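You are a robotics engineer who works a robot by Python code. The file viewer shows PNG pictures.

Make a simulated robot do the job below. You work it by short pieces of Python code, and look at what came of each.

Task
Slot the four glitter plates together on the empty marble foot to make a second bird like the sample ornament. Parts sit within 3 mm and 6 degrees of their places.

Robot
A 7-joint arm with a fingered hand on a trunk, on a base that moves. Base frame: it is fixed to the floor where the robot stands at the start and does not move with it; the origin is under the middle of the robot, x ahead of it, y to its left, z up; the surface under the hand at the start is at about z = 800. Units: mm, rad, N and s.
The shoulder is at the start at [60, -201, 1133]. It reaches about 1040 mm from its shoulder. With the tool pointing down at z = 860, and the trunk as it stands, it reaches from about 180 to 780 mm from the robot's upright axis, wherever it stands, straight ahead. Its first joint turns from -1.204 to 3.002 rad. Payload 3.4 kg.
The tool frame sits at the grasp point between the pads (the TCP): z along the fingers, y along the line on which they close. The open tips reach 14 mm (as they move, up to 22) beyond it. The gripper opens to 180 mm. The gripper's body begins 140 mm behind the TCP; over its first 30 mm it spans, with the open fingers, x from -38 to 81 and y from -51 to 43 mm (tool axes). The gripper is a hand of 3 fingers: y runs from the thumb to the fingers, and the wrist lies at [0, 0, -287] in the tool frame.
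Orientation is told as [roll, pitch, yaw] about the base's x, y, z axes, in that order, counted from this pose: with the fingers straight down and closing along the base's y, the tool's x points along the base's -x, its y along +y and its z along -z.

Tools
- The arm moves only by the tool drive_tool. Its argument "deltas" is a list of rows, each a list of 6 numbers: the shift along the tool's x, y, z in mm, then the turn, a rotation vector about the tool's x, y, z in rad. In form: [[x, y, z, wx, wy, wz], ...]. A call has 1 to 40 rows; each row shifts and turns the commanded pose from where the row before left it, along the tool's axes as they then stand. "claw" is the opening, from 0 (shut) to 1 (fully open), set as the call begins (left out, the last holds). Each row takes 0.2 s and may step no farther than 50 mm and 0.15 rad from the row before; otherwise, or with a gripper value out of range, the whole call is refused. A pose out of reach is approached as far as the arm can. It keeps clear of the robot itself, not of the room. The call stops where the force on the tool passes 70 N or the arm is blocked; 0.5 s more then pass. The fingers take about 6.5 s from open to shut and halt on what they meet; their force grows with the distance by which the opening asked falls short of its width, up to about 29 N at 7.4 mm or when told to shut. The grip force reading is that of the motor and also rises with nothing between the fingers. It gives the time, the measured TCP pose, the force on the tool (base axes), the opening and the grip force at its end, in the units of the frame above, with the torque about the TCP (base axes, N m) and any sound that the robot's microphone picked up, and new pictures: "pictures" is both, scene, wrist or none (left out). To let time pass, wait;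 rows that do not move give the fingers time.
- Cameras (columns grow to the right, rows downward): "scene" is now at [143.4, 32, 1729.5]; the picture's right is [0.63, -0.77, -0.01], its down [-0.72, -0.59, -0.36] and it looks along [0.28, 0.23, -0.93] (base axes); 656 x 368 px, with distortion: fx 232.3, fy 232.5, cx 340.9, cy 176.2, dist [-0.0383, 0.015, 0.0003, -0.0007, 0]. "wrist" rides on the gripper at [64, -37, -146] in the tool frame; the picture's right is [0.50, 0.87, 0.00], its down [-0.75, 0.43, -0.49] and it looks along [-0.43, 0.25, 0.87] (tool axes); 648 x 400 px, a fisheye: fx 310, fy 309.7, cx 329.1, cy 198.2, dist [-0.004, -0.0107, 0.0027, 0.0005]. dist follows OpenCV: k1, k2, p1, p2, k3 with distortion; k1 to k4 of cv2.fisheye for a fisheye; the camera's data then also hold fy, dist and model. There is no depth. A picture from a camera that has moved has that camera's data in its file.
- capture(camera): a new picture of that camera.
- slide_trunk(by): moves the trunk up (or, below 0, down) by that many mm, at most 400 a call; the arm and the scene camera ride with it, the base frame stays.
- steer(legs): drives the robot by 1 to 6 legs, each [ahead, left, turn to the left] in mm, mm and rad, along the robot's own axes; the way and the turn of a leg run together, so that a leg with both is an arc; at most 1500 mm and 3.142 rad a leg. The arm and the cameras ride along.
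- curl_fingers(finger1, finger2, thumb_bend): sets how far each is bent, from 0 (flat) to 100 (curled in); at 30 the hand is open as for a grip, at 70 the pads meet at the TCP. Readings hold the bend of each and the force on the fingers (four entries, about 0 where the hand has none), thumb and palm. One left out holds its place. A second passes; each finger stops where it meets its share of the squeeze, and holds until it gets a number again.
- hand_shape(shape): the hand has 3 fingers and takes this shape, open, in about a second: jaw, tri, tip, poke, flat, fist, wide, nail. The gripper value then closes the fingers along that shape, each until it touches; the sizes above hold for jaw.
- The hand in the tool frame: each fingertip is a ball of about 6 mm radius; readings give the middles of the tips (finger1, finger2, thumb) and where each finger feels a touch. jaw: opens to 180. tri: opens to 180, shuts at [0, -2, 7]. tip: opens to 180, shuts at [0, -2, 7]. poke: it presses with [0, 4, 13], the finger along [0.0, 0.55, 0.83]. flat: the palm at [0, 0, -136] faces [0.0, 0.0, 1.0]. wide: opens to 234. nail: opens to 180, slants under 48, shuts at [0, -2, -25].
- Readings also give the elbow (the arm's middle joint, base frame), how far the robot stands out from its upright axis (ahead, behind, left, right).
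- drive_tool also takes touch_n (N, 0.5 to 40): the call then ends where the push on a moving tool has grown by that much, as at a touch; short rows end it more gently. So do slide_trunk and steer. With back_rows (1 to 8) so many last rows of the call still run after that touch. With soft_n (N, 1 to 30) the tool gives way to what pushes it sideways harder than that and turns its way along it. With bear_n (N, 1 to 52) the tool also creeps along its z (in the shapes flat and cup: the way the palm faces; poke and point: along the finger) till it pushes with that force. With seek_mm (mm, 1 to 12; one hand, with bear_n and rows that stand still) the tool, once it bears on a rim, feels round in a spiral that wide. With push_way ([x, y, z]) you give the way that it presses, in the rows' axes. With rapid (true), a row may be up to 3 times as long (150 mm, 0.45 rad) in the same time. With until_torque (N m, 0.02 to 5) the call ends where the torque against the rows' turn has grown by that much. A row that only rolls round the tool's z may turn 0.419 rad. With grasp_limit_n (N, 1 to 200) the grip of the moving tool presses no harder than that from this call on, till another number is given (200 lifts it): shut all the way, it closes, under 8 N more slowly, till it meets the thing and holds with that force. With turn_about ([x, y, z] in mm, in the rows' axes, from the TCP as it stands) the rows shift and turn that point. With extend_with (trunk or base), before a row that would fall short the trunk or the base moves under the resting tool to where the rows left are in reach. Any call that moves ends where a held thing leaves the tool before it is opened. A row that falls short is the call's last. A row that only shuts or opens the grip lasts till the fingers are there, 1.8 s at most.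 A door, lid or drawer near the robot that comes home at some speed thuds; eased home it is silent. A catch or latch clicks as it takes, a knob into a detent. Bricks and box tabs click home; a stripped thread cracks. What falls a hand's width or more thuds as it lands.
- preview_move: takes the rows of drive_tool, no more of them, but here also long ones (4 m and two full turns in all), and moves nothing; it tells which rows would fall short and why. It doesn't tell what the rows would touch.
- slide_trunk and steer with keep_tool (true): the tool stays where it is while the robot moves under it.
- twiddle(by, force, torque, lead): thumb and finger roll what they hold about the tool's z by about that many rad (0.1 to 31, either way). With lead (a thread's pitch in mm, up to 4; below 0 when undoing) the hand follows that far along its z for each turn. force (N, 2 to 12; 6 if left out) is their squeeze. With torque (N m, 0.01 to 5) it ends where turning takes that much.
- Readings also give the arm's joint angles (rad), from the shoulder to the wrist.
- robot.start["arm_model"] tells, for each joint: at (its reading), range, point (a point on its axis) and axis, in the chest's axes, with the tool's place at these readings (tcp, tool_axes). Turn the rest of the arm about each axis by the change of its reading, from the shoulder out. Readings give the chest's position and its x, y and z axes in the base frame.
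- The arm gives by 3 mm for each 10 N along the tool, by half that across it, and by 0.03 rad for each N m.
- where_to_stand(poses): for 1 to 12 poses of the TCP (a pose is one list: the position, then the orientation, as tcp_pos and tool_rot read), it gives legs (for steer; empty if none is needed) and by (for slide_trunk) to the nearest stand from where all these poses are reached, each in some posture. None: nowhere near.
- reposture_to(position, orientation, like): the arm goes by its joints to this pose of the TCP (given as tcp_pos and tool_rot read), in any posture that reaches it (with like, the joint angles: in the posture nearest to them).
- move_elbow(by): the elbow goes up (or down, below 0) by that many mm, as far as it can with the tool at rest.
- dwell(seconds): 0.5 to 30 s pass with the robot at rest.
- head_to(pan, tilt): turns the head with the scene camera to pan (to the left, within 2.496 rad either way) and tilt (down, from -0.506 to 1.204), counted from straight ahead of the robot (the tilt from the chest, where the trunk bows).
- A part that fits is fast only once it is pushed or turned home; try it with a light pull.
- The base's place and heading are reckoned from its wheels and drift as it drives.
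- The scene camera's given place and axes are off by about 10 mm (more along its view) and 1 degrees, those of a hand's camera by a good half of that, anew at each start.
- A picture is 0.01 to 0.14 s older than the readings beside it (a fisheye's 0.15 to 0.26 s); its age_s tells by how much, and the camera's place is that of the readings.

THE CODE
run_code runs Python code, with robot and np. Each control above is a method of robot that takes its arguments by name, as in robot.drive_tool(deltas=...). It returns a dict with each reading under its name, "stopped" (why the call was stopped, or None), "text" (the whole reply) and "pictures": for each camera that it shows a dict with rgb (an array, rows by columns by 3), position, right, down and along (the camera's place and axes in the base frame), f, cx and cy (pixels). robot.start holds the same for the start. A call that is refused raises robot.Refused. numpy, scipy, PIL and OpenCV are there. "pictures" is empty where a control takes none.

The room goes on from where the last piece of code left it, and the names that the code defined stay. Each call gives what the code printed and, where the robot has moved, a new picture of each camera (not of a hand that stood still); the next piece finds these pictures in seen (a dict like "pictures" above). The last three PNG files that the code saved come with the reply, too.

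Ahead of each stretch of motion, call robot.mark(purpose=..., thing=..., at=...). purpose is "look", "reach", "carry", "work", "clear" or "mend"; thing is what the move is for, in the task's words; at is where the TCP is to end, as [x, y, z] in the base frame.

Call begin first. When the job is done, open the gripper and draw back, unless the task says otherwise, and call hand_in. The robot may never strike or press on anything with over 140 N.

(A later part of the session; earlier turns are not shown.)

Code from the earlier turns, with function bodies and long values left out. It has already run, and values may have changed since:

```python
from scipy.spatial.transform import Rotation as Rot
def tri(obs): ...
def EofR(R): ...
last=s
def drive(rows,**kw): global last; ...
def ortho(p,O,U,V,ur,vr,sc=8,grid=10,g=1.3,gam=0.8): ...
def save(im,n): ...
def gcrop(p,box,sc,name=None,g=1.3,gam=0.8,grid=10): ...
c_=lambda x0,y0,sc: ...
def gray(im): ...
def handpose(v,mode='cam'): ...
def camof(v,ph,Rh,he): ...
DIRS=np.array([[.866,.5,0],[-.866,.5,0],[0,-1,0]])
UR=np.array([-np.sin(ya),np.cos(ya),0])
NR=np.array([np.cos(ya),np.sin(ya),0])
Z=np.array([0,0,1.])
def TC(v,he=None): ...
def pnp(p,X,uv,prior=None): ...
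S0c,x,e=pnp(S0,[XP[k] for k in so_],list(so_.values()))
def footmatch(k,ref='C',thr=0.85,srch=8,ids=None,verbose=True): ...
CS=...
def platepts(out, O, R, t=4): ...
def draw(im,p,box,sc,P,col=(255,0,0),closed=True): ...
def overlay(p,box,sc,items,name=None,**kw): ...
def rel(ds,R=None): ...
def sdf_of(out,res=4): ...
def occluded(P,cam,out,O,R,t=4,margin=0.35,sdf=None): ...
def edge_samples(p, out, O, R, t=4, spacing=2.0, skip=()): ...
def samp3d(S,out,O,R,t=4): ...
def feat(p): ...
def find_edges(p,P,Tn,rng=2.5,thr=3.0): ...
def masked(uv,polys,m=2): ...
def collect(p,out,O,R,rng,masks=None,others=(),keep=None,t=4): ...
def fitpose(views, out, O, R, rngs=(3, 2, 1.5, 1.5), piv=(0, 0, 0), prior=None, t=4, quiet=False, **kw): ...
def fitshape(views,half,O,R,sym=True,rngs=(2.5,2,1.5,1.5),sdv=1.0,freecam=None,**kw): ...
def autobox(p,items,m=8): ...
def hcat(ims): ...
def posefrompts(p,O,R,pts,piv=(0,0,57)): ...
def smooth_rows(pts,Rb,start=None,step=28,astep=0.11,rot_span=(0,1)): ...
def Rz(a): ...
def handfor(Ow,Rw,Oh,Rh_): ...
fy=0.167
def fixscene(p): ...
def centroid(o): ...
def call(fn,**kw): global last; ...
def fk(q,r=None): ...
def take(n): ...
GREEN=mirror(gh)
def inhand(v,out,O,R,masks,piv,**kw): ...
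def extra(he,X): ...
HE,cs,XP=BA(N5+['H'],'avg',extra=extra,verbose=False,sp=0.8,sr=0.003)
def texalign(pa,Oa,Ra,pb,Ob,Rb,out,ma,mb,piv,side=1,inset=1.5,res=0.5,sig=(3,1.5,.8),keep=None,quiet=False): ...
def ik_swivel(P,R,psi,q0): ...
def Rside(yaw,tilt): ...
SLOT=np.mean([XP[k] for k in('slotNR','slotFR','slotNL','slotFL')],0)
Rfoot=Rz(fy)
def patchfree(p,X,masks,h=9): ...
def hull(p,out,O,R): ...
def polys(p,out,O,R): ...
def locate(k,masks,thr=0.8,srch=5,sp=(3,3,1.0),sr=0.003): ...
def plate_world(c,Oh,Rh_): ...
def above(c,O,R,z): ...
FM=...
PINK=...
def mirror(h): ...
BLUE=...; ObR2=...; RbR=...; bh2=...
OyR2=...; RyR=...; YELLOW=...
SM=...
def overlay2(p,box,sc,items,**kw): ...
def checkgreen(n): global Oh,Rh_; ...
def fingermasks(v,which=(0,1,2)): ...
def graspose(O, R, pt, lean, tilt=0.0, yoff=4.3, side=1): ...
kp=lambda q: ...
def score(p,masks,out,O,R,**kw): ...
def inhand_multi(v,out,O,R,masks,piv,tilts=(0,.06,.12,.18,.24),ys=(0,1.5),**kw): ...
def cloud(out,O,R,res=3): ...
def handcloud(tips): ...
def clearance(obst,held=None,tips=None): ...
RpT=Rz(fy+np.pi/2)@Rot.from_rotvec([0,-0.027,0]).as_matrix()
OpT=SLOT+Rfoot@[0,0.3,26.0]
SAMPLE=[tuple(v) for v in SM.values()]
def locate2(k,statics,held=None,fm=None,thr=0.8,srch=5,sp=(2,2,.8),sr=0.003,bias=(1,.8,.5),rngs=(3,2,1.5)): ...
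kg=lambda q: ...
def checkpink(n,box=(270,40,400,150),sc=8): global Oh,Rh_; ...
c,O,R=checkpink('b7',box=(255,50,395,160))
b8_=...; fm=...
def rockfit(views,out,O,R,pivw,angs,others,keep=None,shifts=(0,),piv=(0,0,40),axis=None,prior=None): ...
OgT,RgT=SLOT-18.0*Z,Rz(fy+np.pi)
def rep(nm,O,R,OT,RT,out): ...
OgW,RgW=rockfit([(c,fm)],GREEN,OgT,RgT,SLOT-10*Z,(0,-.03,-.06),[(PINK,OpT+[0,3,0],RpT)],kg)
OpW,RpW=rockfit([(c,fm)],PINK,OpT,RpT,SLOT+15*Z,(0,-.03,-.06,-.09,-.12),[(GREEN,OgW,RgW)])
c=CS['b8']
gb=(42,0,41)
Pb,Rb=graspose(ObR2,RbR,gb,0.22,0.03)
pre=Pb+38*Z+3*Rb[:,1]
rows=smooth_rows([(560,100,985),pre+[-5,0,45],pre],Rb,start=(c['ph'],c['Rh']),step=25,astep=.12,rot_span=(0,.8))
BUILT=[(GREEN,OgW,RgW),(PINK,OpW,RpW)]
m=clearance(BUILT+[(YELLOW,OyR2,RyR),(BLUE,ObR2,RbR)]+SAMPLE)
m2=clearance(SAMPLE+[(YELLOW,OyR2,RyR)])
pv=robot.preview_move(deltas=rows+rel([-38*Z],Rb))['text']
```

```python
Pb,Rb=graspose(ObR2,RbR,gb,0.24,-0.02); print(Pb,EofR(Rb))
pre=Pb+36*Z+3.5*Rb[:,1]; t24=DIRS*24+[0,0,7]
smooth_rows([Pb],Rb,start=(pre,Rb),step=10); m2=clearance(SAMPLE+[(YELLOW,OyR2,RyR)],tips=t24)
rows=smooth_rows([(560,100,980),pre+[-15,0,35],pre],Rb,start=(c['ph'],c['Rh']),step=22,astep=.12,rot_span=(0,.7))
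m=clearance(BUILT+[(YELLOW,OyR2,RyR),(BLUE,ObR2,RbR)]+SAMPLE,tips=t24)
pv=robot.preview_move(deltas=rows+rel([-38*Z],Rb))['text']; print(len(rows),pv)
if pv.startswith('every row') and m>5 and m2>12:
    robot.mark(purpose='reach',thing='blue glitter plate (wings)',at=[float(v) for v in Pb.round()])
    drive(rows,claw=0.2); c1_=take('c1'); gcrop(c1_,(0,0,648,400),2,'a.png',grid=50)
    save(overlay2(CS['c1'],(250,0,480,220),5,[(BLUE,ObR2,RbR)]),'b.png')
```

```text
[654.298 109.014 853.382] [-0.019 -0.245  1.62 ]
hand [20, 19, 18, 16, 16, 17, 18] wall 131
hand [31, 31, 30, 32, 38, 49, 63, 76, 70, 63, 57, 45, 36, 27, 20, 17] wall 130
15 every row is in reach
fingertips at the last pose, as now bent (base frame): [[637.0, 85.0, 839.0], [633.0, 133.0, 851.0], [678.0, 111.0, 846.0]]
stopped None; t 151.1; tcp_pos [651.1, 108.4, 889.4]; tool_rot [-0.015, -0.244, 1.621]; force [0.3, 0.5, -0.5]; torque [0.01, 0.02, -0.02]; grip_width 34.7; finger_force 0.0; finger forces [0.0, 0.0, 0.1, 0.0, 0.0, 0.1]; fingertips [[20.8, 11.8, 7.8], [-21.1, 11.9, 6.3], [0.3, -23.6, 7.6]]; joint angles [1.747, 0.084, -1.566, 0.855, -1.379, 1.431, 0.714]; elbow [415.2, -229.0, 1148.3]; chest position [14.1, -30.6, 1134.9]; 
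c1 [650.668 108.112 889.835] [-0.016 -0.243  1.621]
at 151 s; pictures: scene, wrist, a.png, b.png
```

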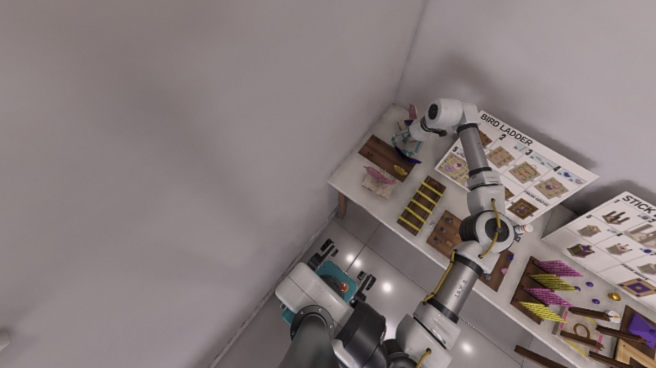

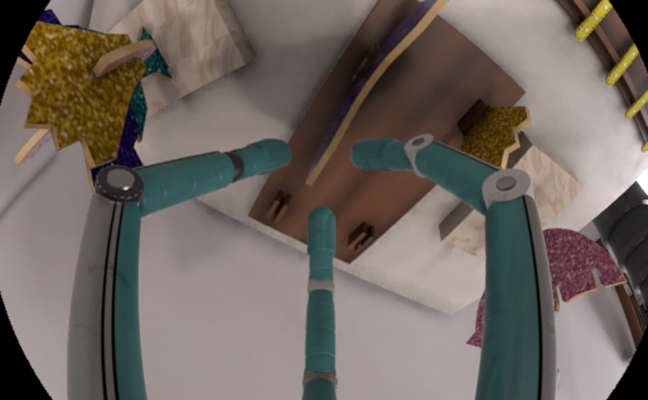

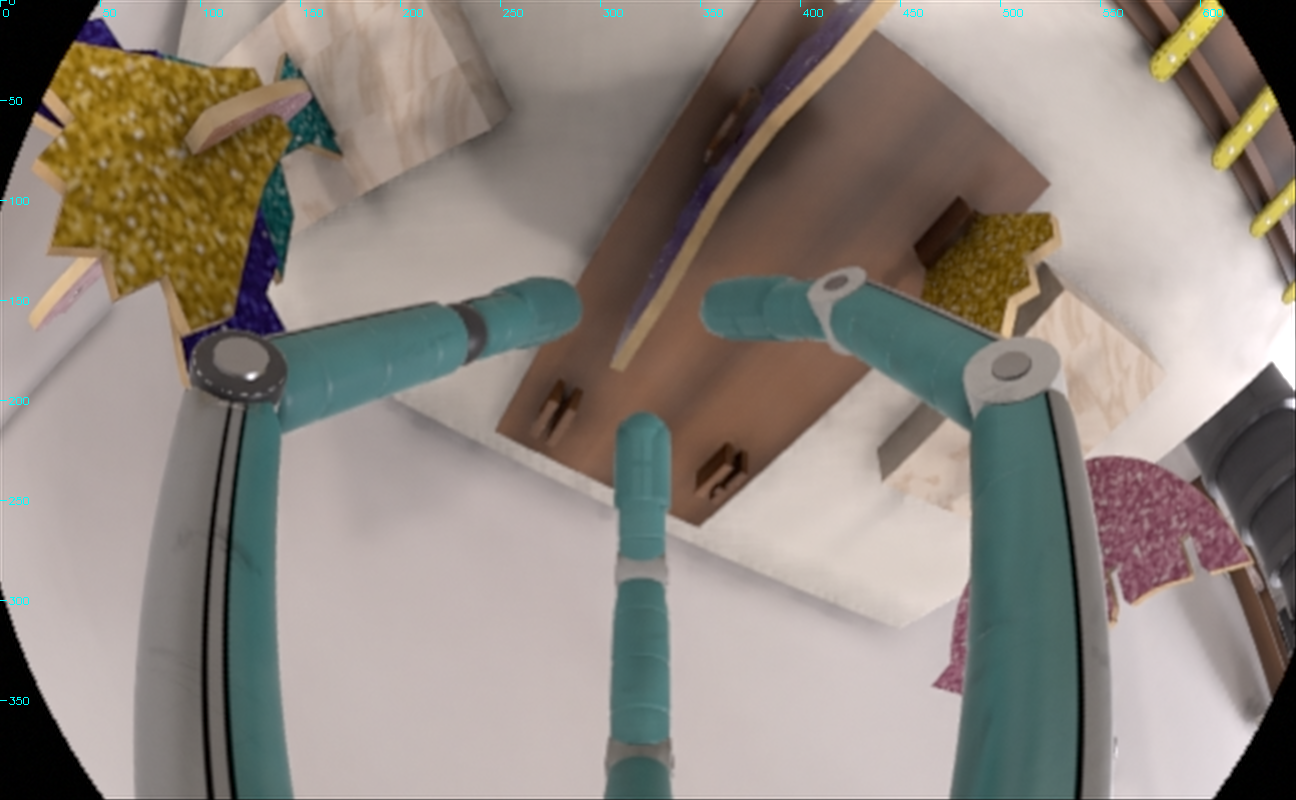

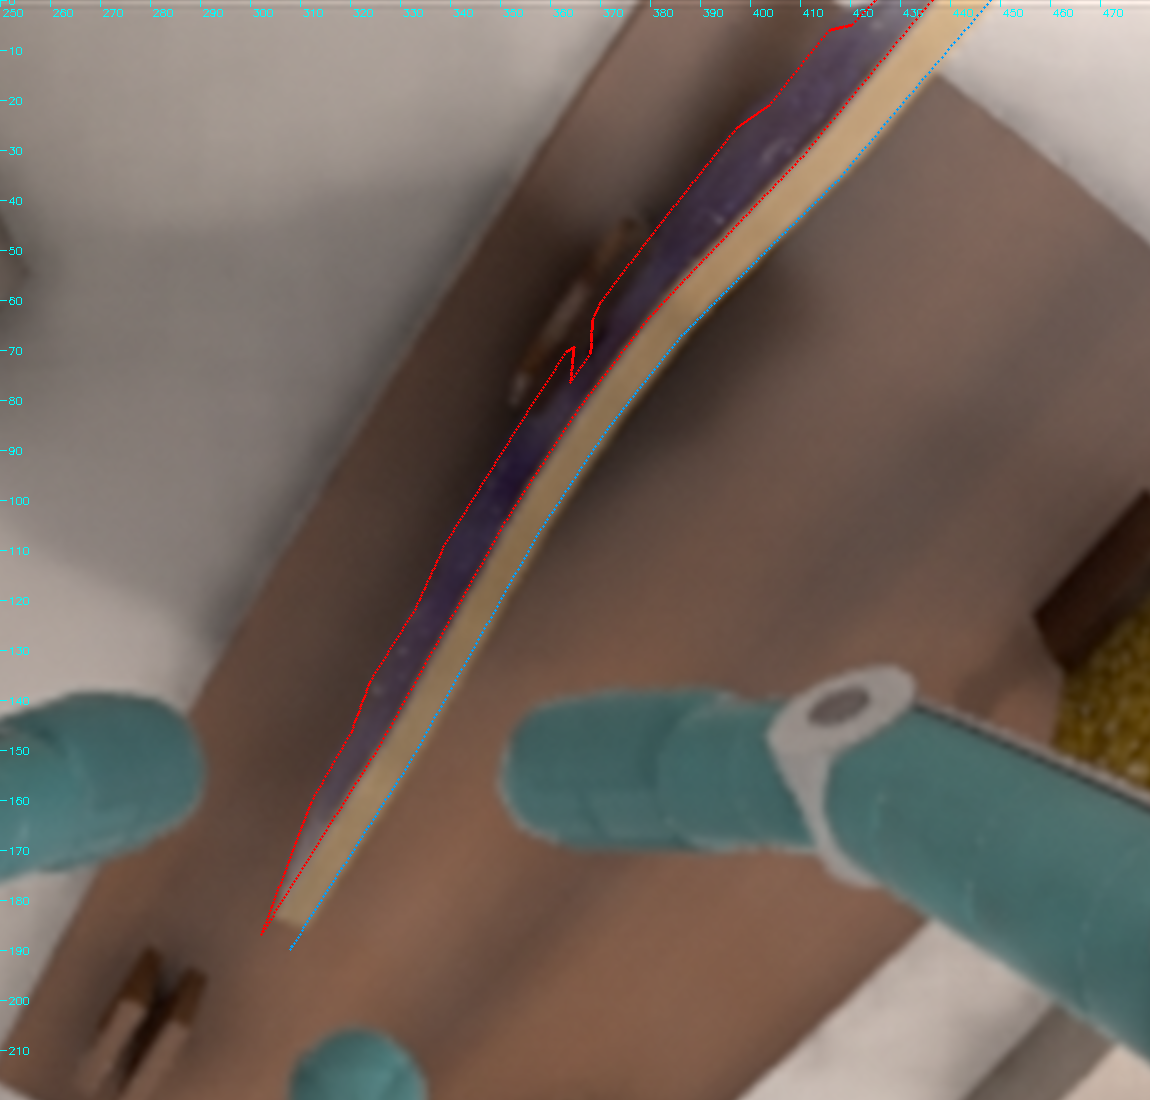

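```python
kb=lambda q:(q[:,2]>21)|(np.abs(q[:,0])>22); ky=lambda q:q[:,2]>21
STAT=[(BLUE,ObR2,RbR,kb),(YELLOW,OyR2,RyR,ky),(*SM['y'],lambda q:q[:,2]>14),tuple(SM['p'])]
c=locate2('c1',STAT,bias=(0,3,0),rngs=(4,3,2,1.5))
save(overlay2(c,(0,0,560,220),2.5 and 3,[s_[:3] for s_ in STAT]),'a.png')
Ob_,Rb_=fitpose([(c,fingermasks(c1_))],BLUE,ObR2,RbR,piv=gb,keep=kb,prior=[1,1,.5,.005,.005,.005])
Pb,Rb=graspose(Ob_,Rb_,gb,0.24,-0.02); print(Pb,c['ph'])
rows=smooth_rows([Pb+25*Z+3.5*Rb[:,1],Pb+7*Z+3*Rb[:,1],Pb],Rb,start=(c['ph'],c['Rh']),step=7)
drive(rows,touch_n=2.5)
c2_=take('c2'); c=locate2('c2',STAT,bias=tuple(c['ph']-handpose(c1_,'avg')[0]),rngs=(4,3,2,1.5))
Oh,Rh_=(Ob_-c['ph'])@c['Rh'],c['Rh'].T@Rb_
Oh,Rh_=inhand(c2_,BLUE,Oh,Rh_,fingermasks(c2_,(2,)),gb,keep=kb,prior=[1,1,.5,.005,.005,.005]); print(Rh_)
print('tips at the grip, in the plate',(np.array([[19,11,7],[-19,11,7],[0,0,4]])-Oh)@Rh_)
save(overlay2(TC(c2_),(260,0,460,240),4,[(BLUE,Oh,Rh_)]),'b.png')
```

```text
locate c1 patches 6 med px 0.55 edges [283, 60, 213, 126] [ 0.213 -1.6    1.298] [ 0.734 -3.227  1.738]
n [282] rms px 0.31 dx [-2.698 -0.527  2.457  0.001  0.015  0.001] sd [0.402 0.119 0.634 0.002 0.011 0.002]
[654.964 106.432 855.844] [650.881 109.512 891.133]
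stopped None; t 153.3; tcp_pos [653.8, 106.3, 856.1]; tool_rot [-0.014, -0.233, 1.612]; force [-0.5, -0.1, -0.4]; torque [-0.01, -0.01, 0.01]; grip_width 34.7; finger_force 0.1; finger forces [0.1, 0.0, 0.0, 0.0, 0.1, 0.0]; fingertips [[20.8, 11.8, 7.8], [-21.1, 11.9, 6.3], [0.3, -23.6, 7.6]]; joint angles [1.703, 0.08, -1.585, 0.841, -1.4, 1.395, 0.707]; elbow [413.9, -229.5, 1131.6]; chest position [14.1, -30.6, 1134.9]; 
c2 [653.837 105.123 855.563] [-0.014 -0.231  1.612]
locate c2 patches 7 med px 1.09 edges [338, 62, 126, 107] [ 0.357 -0.575 -0.166] [ 2.866 -3.642 -1.447]
n [378] rms px 0.26 dx [ 0.436 -0.148  0.005  0.013  0.005  0.002] sd [0.19  0.082 0.343 0.002 0.005 0.001]
piv [-0.616  3.614  7.538] origin [50.186  4.272 36.927] drot [0.013 0.005 0.002]
[[-0.969  0.007 -0.246]
 [ 0.016  0.999 -0.032]
 [ 0.246 -0.035 -0.969]]
tips at the grip, in the plate [[22.974  7.546 36.452]
 [59.802  7.263 45.81 ]
 [40.476 -3.483 44.393]]
at 153 s; pictures: scene, wrist, a.png, b.png
```

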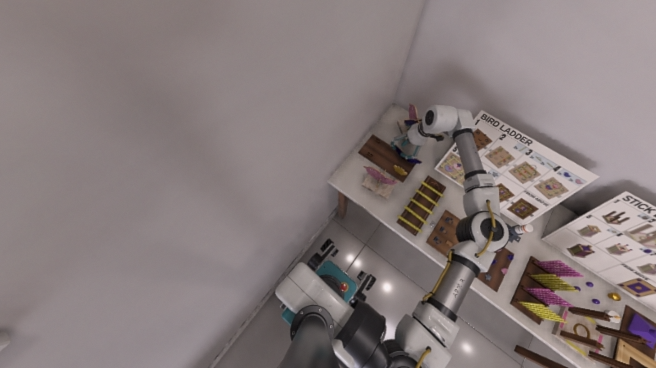

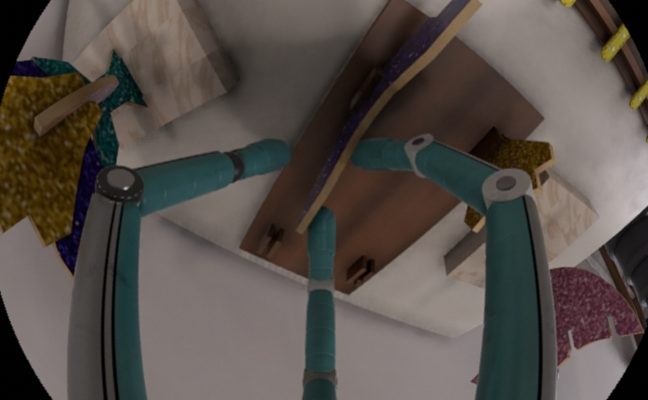

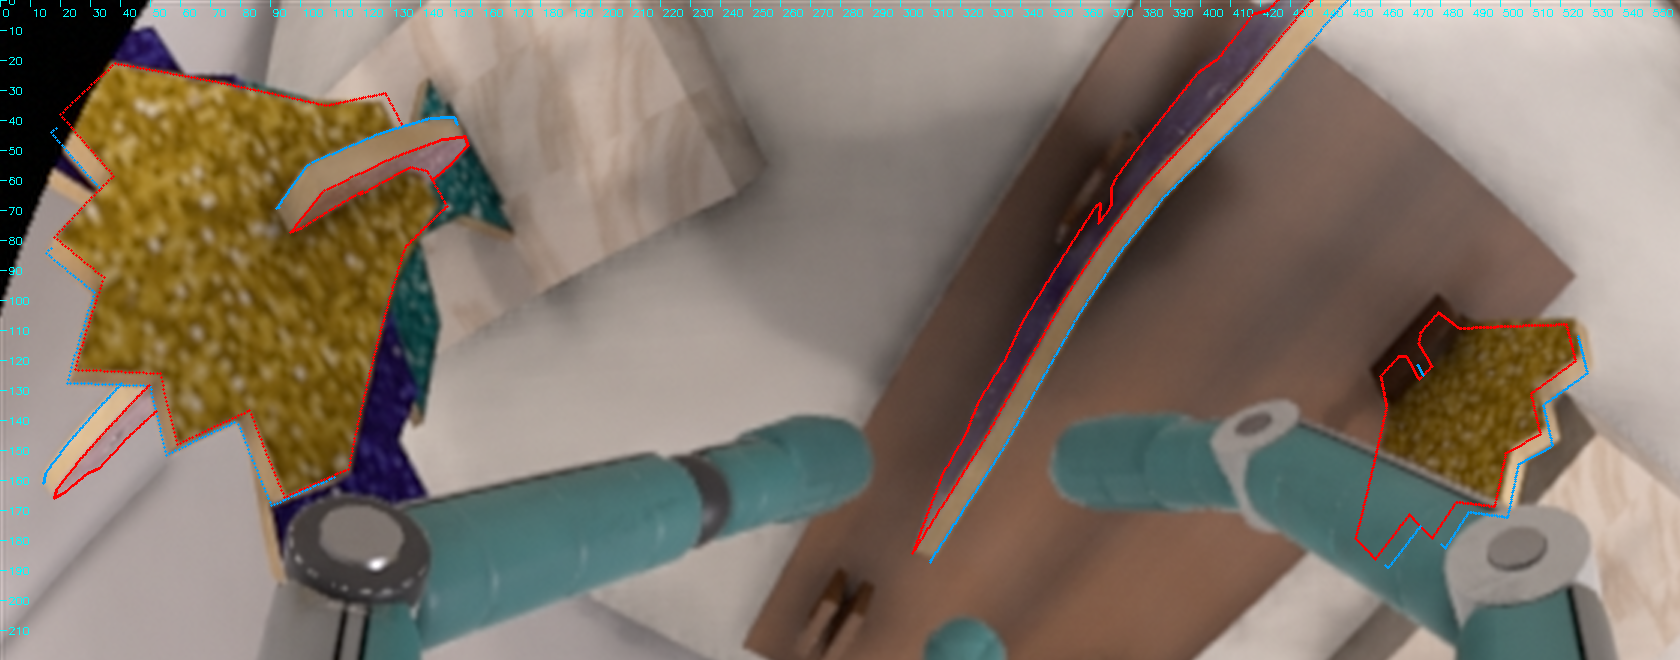

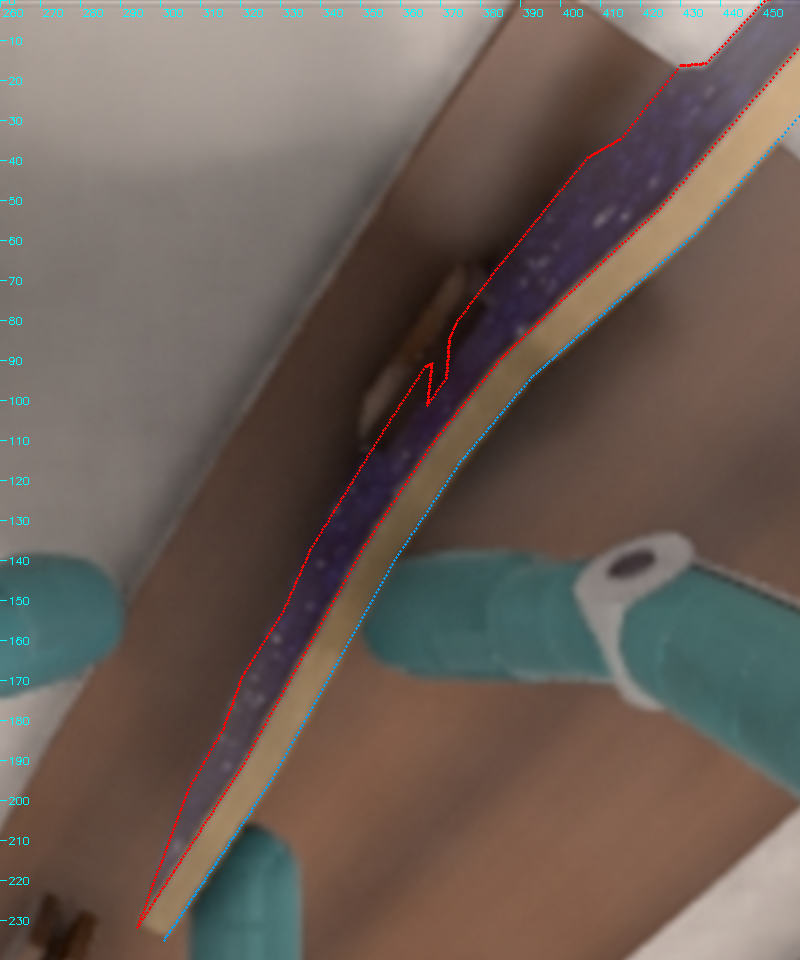

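```python
ST2=STAT[1:]+[(PINK,OpW,RpW),tuple(SM['b']),(*SM['g'],kg)]
for k in('c1','c2'): locate2(k,ST2,bias=(0.5,1.5,0.5),rngs=(4,3,2,1.5),thr=2)
ims=[]
for k,box in(('c1',(290,160,330,200)),('c2',(285,205,325,245)),('c2',(455,0,495,40)),('D',(370,25,410,65)),('C',(245,55,285,95))):
    ims.append(overlay2(CS[k],box,7,[(BLUE,ObR2,RbR)]))
save(hcat(ims),'a.png')
save(overlay2(CS['c2'],(0,0,648,400),2,[s_[:3] for s_ in ST2+STAT[:1]]),'b.png')
print(XP['bL'],XP['bL2'],XP['bR'],ObR2+RbR@[68.2,2,59.2])
c=CS['c2']; print('tips in the plate, by the map',(np.array([[19,11,7],[-19,11,7],[0,0,4]])@c['Rh'].T+c['ph']-ObR2)@RbR)
```

```text
locate c1 patches 0 med px None edges [58, 212, 125, 79, 73, 62] [-0.071 -0.062  0.663] [-1.184 -1.742  2.934]
locate c2 patches 0 med px None edges [61, 133, 108, 67, 65, 96] [ 0.657 -0.432  0.356] [ 0.601 -0.905  3.372]
[646.543 136.617 864.91 ] [651.043 136.695 866.792] [653.513   0.362 864.41 ] [646.78  136.387 865.319]
tips in the plate, by the map [[20.743  6.232 39.176]
 [57.768  6.079 47.727]
 [38.495 -4.791 46.55 ]]
at 153 s; pictures: a.png, b.png
```

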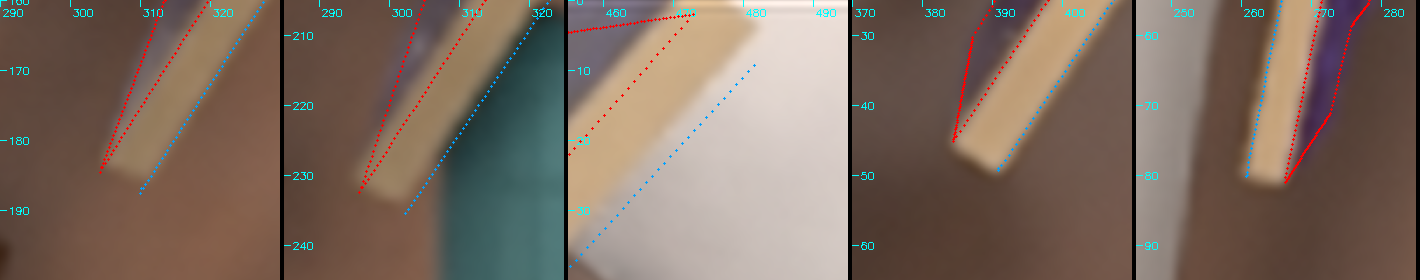

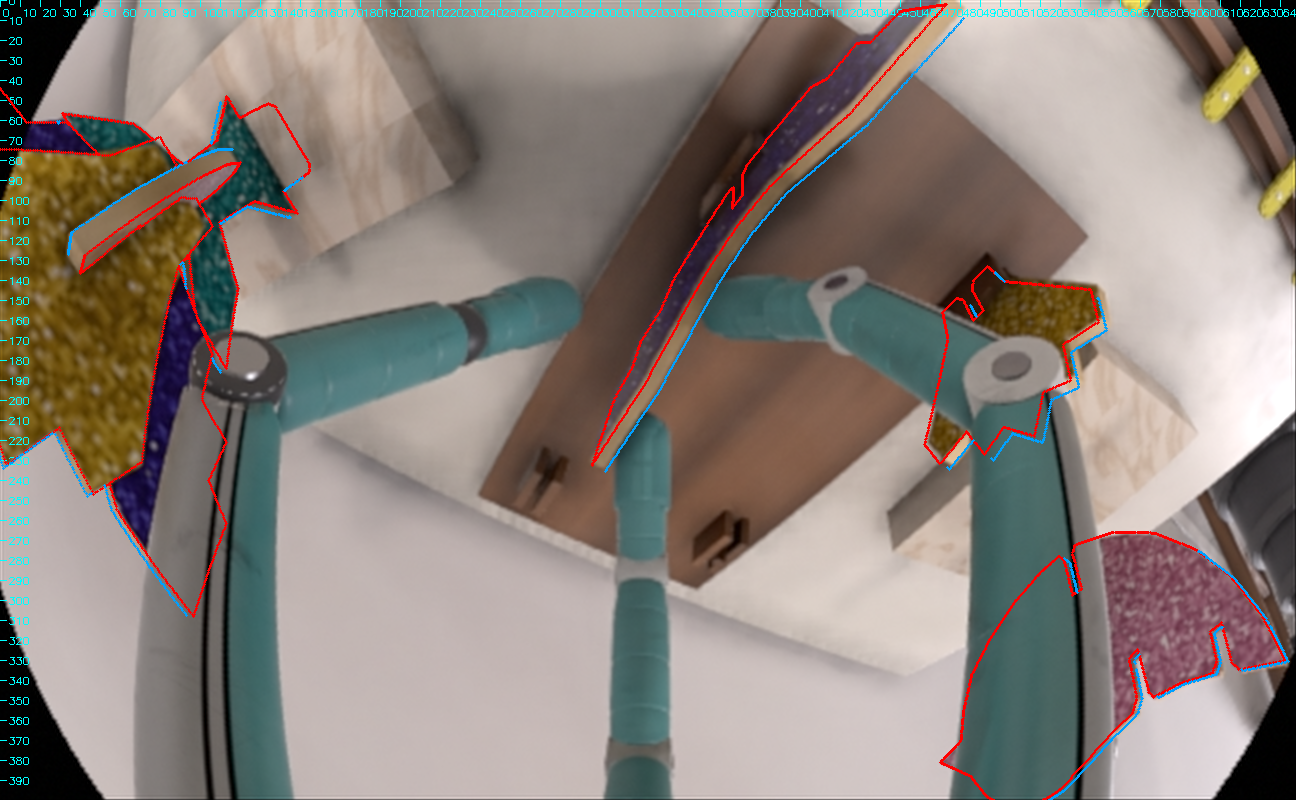

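```python
drive(rel([(1.6*UR-2.3*Z+0.5*NR)/2]*2))
call('curl_fingers',finger1=63.5,finger2=63.5,thumb_bend=70); print(last['bend'],last.get('touch'))
call('curl_fingers',thumb_bend=76); print(last['bend'],last.get('touch'))
c3_=take('c3'); c=locate2('c3',ST2,bias=(0.5,1.5,0.5),rngs=(4,3,2,1.5),thr=2)
Oh,Rh_=(ObR2-c['ph'])@c['Rh'],c['Rh'].T@RbR
Oh,Rh_=inhand_multi(c3_,BLUE,Oh,Rh_,fingermasks(c3_,(2,)),gb,tilts=(0,.04,.08,.12),ys=(-1,0,1),keep=kb); print(Rh_)
print('tips in the plate',(np.array(last['fingertips'])-Oh)@Rh_)
save(overlay2(TC(c3_),(260,0,500,250),4,[(BLUE,Oh,Rh_)]),'b.png')
```

```text
stopped None; t 154.1; tcp_pos [653.8, 108.0, 852.6]; tool_rot [-0.014, -0.233, 1.612]; force [0.2, -0.4, -0.3]; torque [0.03, 0.0, 0.01]; grip_width 34.7; finger_force 0.1; finger forces [0.0, 0.0, 0.0, 0.0, 0.0, 0.1]; fingertips [[20.8, 11.8, 7.8], [-21.1, 11.9, 6.3], [0.3, -23.6, 7.6]]; joint angles [1.7, 0.077, -1.587, 0.84, -1.401, 1.391, 0.707]; elbow [412.1, -227.6, 1130.7]; chest position [14.1, -30.6, 1134.9]; 
stopped None; t 155.4; tcp_pos [653.7, 108.0, 852.7]; tool_rot [-0.014, -0.233, 1.612]; force [-0.4, 0.4, 0.6]; torque [0.01, -0.01, -0.02]; grip_width 12.1; finger_force 0.6; finger forces [0.1, 0.1, 0.0, 0.0, 0.0, 0.0]; fingertips [[20.2, 11.7, 8.0], [-18.9, 10.8, 6.5], [0.0, -7.2, 6.5]]; joint angles [1.7, 0.077, -1.587, 0.84, -1.401, 1.391, 0.707]; elbow [412.1, -227.6, 1130.7]; chest position [14.0, -30.6, 1134.9]; 
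[63.0, 63.0, 70.0] None
stopped None; t 156.5; tcp_pos [653.7, 108.1, 852.5]; tool_rot [-0.014, -0.233, 1.612]; force [-0.5, 0.1, 0.0]; torque [-0.01, 0.03, -0.02]; grip_width 7.8; finger_force 7.2; finger forces [3.6, 3.7, 0.0, 0.0, 7.0, 0.0]; fingertips [[18.7, 11.9, 7.1], [-18.5, 12.3, 8.2], [0.0, 0.2, 5.2]]; joint angles [1.7, 0.077, -1.587, 0.84, -1.401, 1.391, 0.705]; elbow [412.1, -227.6, 1130.7]; chest position [14.1, -30.6, 1134.9]; 
[63.0, 63.0, 72.0] [[18.7, 7.2, 7.1], [-18.8, 7.8, 8.2], [-0.2, 2.9, 4.9]]
c3 [653.3   107.536 851.909] [-0.014 -0.232  1.612]
locate c3 patches 0 med px None edges [90, 127, 115, 73, 152, 117] [ 1.422  0.047 -0.034] [10.397  0.529  0.15 ]
scores [279, 277, 277, 277, 277, 277, 277, 277, 103, 54, 44, 25]
n [364] rms px 0.27 dx [-0.041 -0.034  0.114  0.    -0.    -0.   ] sd [0.175 0.13  0.435 0.002 0.005 0.002]
piv [0.203 5.748 2.437] origin [50.822  4.292 32.11 ] drot [ 0. -0. -0.]
[[-0.97   0.021 -0.241]
 [ 0.017  1.     0.018]
 [ 0.241  0.014 -0.97 ]]
tips in the plate [[25.277  6.598 32.137]
 [61.648  6.24  40.025]
 [42.769 -5.513 38.266]]
at 157 s; pictures: scene, wrist, b.png
```

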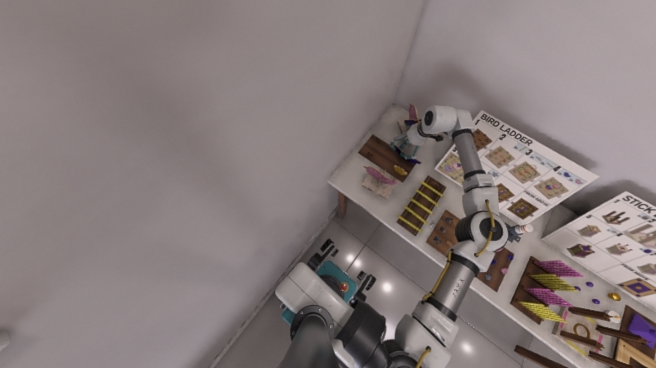

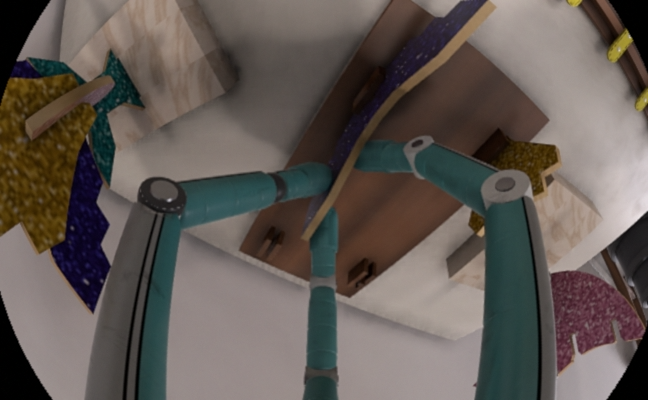

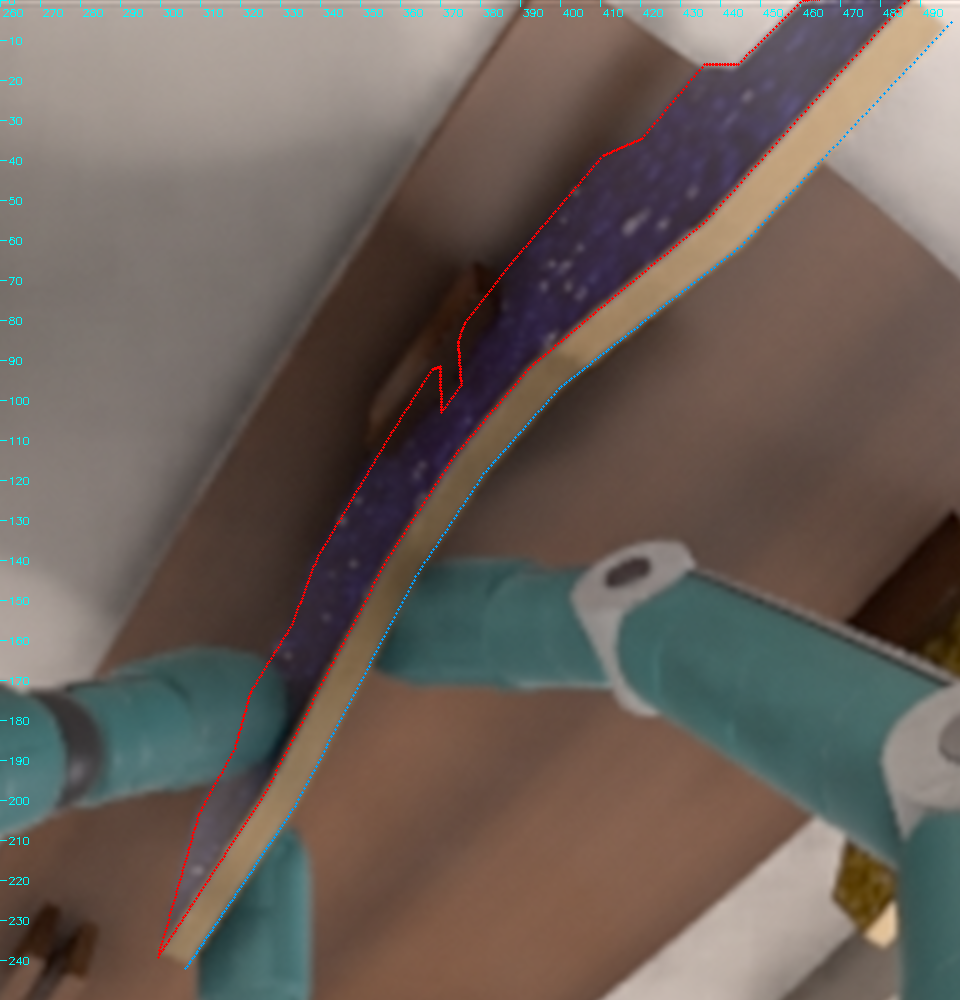

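```python
robot.mark(purpose='carry',thing='blue glitter plate (wings)',at=[440,68,930])
drive(rel([-NR*a+Z*b for a,b in[(0,2),(0,4),(0,5),(0,6),(0.5,7),(1.5,7),(2,4)]])); print(last.get('touch'))
c4_=take('c4'); fm=fingermasks(c4_,(2,))
Oh,Rh_=inhand_multi(c4_,BLUE,Oh,Rh_,fm,gb,tilts=(.06,.1,.14,.18,.22,.26),ys=(-.7,.7),keep=kb); print(Rh_)
print('tips in the plate',(np.array(last['fingertips'])-Oh)@Rh_)
save(overlay2(TC(c4_),(280,0,520,250),4,[(BLUE,Oh,Rh_)]),'a.png')
save(ortho(TC(c4_),Oh-2*Rh_[:,1],Rh_[:,0],Rh_[:,2],(75,-75),(-10,65),sc=8,g=1.6),'b.png')
```

```text
stopped None; t 158.4; tcp_pos [651.9, 107.6, 888.1]; tool_rot [-0.012, -0.232, 1.611]; force [0.1, 0.1, -0.3]; torque [0.02, 0.05, 0.02]; grip_width 7.6; finger_force 7.2; finger forces [3.6, 3.5, 0.0, 0.0, 7.2, 0.0]; fingertips [[18.8, 11.0, 7.9], [-18.5, 12.3, 8.2], [-0.4, -1.4, 5.0]]; joint angles [1.745, 0.082, -1.569, 0.857, -1.386, 1.433, 0.726]; elbow [413.9, -229.5, 1151.8]; chest position [14.0, -30.6, 1134.9]; 
[[19.1, 7.1, 7.3], [-19.5, 7.1, 6.5], [0.3, 2.8, 5.9]]
c4 [650.738 106.483 887.488] [-0.012 -0.231  1.612]
scores [292, 283, 165, 165, 160, 156, 154, 152, 150, 145, 131, 85]
n [405] rms px 0.33 dx [-0.058  0.083 -0.356  0.002  0.003 -0.   ] sd [0.049 0.067 0.15  0.002 0.003 0.001]
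piv [-0.089  5.617  3.287] origin [50.291  0.269 32.922] drot [ 0.002  0.003 -0.   ]
[[-0.972  0.016 -0.233]
 [-0.02   0.988  0.151]
 [ 0.232  0.151 -0.961]]
tips in the plate [[24.597  6.319 32.986]
 [60.912  7.056 41.57 ]
 [42.841 -6.681 38.368]]
at 158 s; pictures: scene, wrist, a.png, b.png
```

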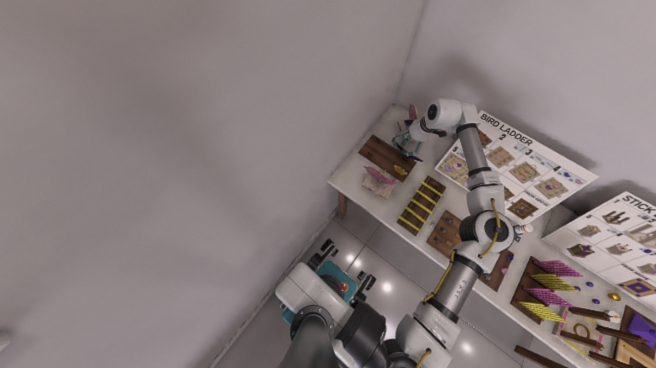

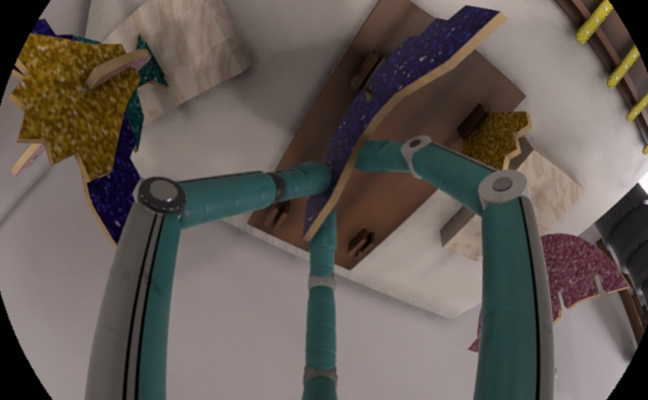

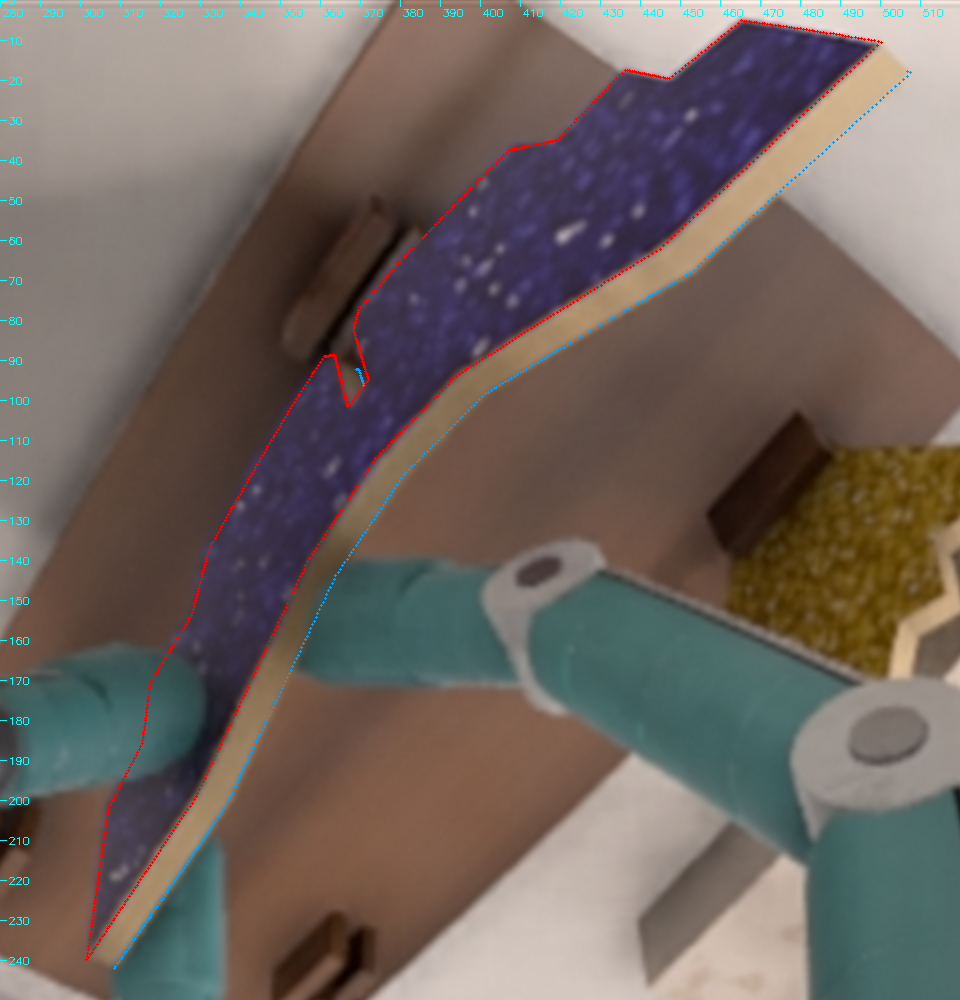

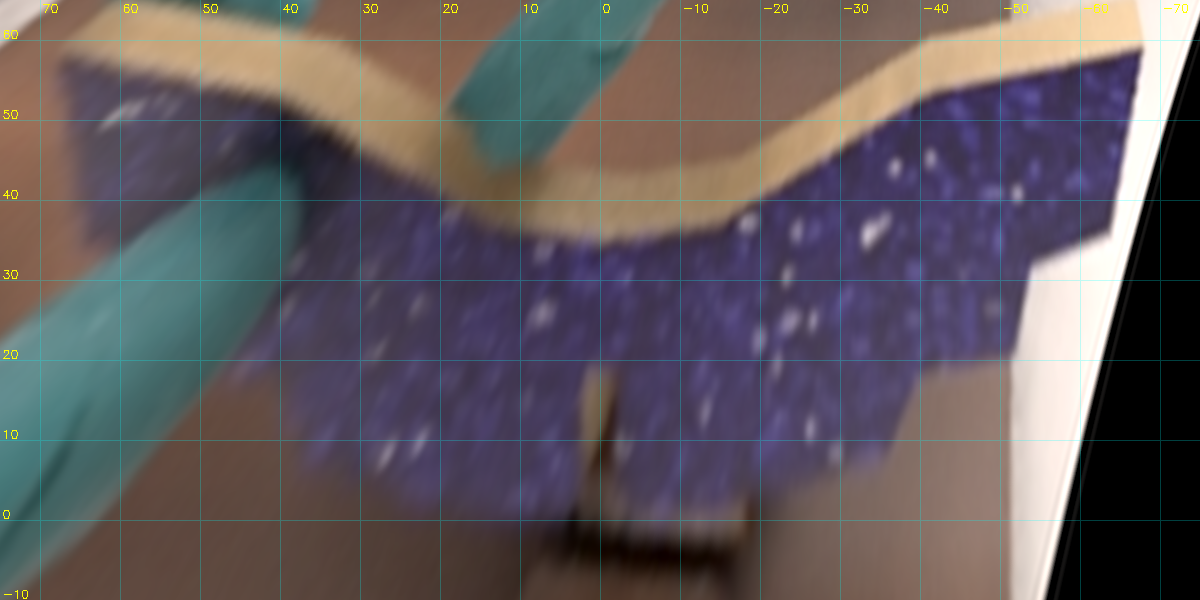

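```python
def eqcam(v,Oh,Rh_,O,R):
    Rh=R@Rh_.T; return camof(v,O-Rh@Oh,Rh,HE)
bh3=bh2.copy(); bh3[0,1]=bh3[1,1]=19.3
ce=eqcam(c4_,Oh,Rh_,ObR2,RbR)
vsb=[(CS[k],FM[k]) for k in('A','B','C','D')]+[(CS['c1'],fingermasks(c1_)),(CS['c2'],fingermasks(c2_,(2,))),(ce,fm)]
BLUE3,Ob3,Rb3,csb,bh3=fitshape(vsb,bh3,ObR2,RbR,freecam=[4,5,6],rngs=(3,2,1.5,1.5),keep=kb)
print(Ob3-ObR2,[(a['position']-b[0]['position']).round(2) for a,b in zip(csb,vsb)])
BLUE=BLUE3
Oh,Rh_=inhand(c4_,BLUE,Oh,Rh_,fm,gb); print('tips in the plate',(np.array(last['fingertips'])-Oh)@Rh_)
# places of wings and tail in the body's frame, from the sample
def child(y,z,Op,Rp):
    Ot=SLOT+Rfoot@[0,y,z]; Rt=Rz(fy+np.pi); return Op+Rp@RpT.T@(Ot-OpT),Rp@RpT.T@Rt
print('slots of the body at its place',(OpT+np.array([[-16.05,0,54],[-16.05,0,69],[-47.4,0,62],[-46.75,0,73]])@RpT.T-SLOT)@Rfoot)
yB,zB,yY,zY=-17.3,61.3,-48.6,71.5
ObT,RbT=child(yB,zB,OpW,RpW)
Pt,Rt=handfor(ObT+48*RbT[:,2],RbT,Oh,Rh_); print(Pt,EofR(Rt))
c=CS['c4']; st=(c['ph']+[.7,1.2,.7],c['Rh'])
rows=smooth_rows([(635,105,990),Pt+[45,0,40],Pt+[0,1,18],Pt],Rt,start=st,step=24,rot_span=(.15,.85))
m=clearance(BUILT+[(YELLOW,OyR2,RyR)]+SAMPLE,(BLUE,Oh,Rh_))
pv=robot.preview_move(deltas=rows+rel([-48*Z],Rt))['text']; print(len(rows),pv)
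if pv.startswith('every row') and m>6:
    drive(rows); c5_=take('c5'); print(last.get('touch'))
    fm=fingermasks(c5_,(2,)); Oh,Rh_=inhand(c5_,BLUE,Oh,Rh_,fm,gb)
    save(overlay2(CS['c5'],(230,0,520,260),4,[(BLUE,*plate_world(CS['c5'],Oh,Rh_))]+BUILT),'a.png')
```

```text
n [148, 173, 103, 70, 282, 373, 403] rms 0.2021819766021618 pose [-0.003 -0.022  0.002  0.    -0.001  0.   ] t 4.2673992908113805
[[0.0, 19.3], [2.2, 19.3], [2.2, 3.0], [4.2, 0.0], [13.9, 1.6], [35.8, 8.6], [40.2, 18.7], [52.0, 20.7], [54.0, 31.7], [63.8, 35.8], [68.2, 59.2], [40.3, 53.3], [14.2, 37.1], [0.0, 35.0]]
[ 0.022 -0.002  0.002] [array([-0.07,  0.04, -0.05]), array([0.03, 0.12, 0.09]), array([ 0.01, -0.08, -0.03]), array([ 0.04, -0.2 , -0.03]), array([-0.22,  1.38, -0.47]), array([-2.14,  1.31, -0.21]), array([1.21, 1.19, 0.98])]
n [453] rms px 0.32 dx [ 0.009 -0.024 -0.186 -0.006 -0.007 -0.004] sd [0.044 0.05  0.114 0.001 0.002 0.001]
piv [-0.055  5.565  3.464] origin [50.12   0.113 33.427] drot [-0.006 -0.007 -0.004]
tips in the plate [[24.507  6.31  33.327]
 [60.876  7.16  41.671]
 [42.845 -6.639 38.508]]
slots of the body at its place [[  0.    -17.202  79.547]
 [  0.    -17.607  94.542]
 [ -0.    -48.757  86.698]
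 [  0.    -48.404  97.711]]
[437.579  74.816 974.053] [ 0.218 -0.223 -3.002]
hand [30, 31, 31, 33, 36, 40, 44, 50, 57, 63, 71, 80, 88, 93, 98, 99, 92, 86, 80, 75, 73, 72, 71, 68, 66, 65, 64, 61, 57, 53, 50, 46, 44, 42, 41] wall 107
held [73, 73, 73, 73, 72, 72, 72, 71, 69, 70, 73, 75, 78, 80, 83, 84, 86, 86, 82, 75, 68, 63, 59, 54, 51, 47, 42, 36, 30, 24, 19, 15, 12, 10, 9] wall 150
34 every row is in reach
fingertips at the last pose, as now bent (base frame): [[455.0, 63.0, 915.0], [419.0, 57.0, 924.0], [435.0, 73.0, 920.0]]
stopped None; t 165.3; tcp_pos [436.6, 73.3, 974.0]; tool_rot [0.217, -0.222, -3.001]; force [0.0, 0.3, -0.9]; torque [-0.03, 0.03, 0.0]; grip_width 7.4; finger_force 7.6; finger forces [3.7, 3.5, 0.0, 0.0, 7.3, 0.1]; fingertips [[18.8, 11.0, 7.9], [-18.5, 12.3, 8.2], [-0.4, -1.4, 5.0]]; joint angles [2.087, 0.005, -1.822, 1.274, -1.052, 1.759, -0.536]; elbow [390.1, -199.2, 1270.1]; chest position [12.3, -30.3, 1135.7]; 
c5 [435.78   72.328 973.29 ] [ 0.217 -0.222 -3.002]
[[19.4, 6.8, 7.1], [-19.0, 7.0, 6.5], [0.2, 3.5, 6.3]]
n [454] rms px 0.31 dx [-0.053  0.075 -0.245 -0.013 -0.004 -0.003] sd [0.043 0.045 0.103 0.001 0.002 0.001]
piv [0.053 5.602 3.699] origin [50.107 -0.261 33.787] drot [-0.013 -0.004 -0.003]
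at 165 s; pictures: scene, wrist, a.png
```

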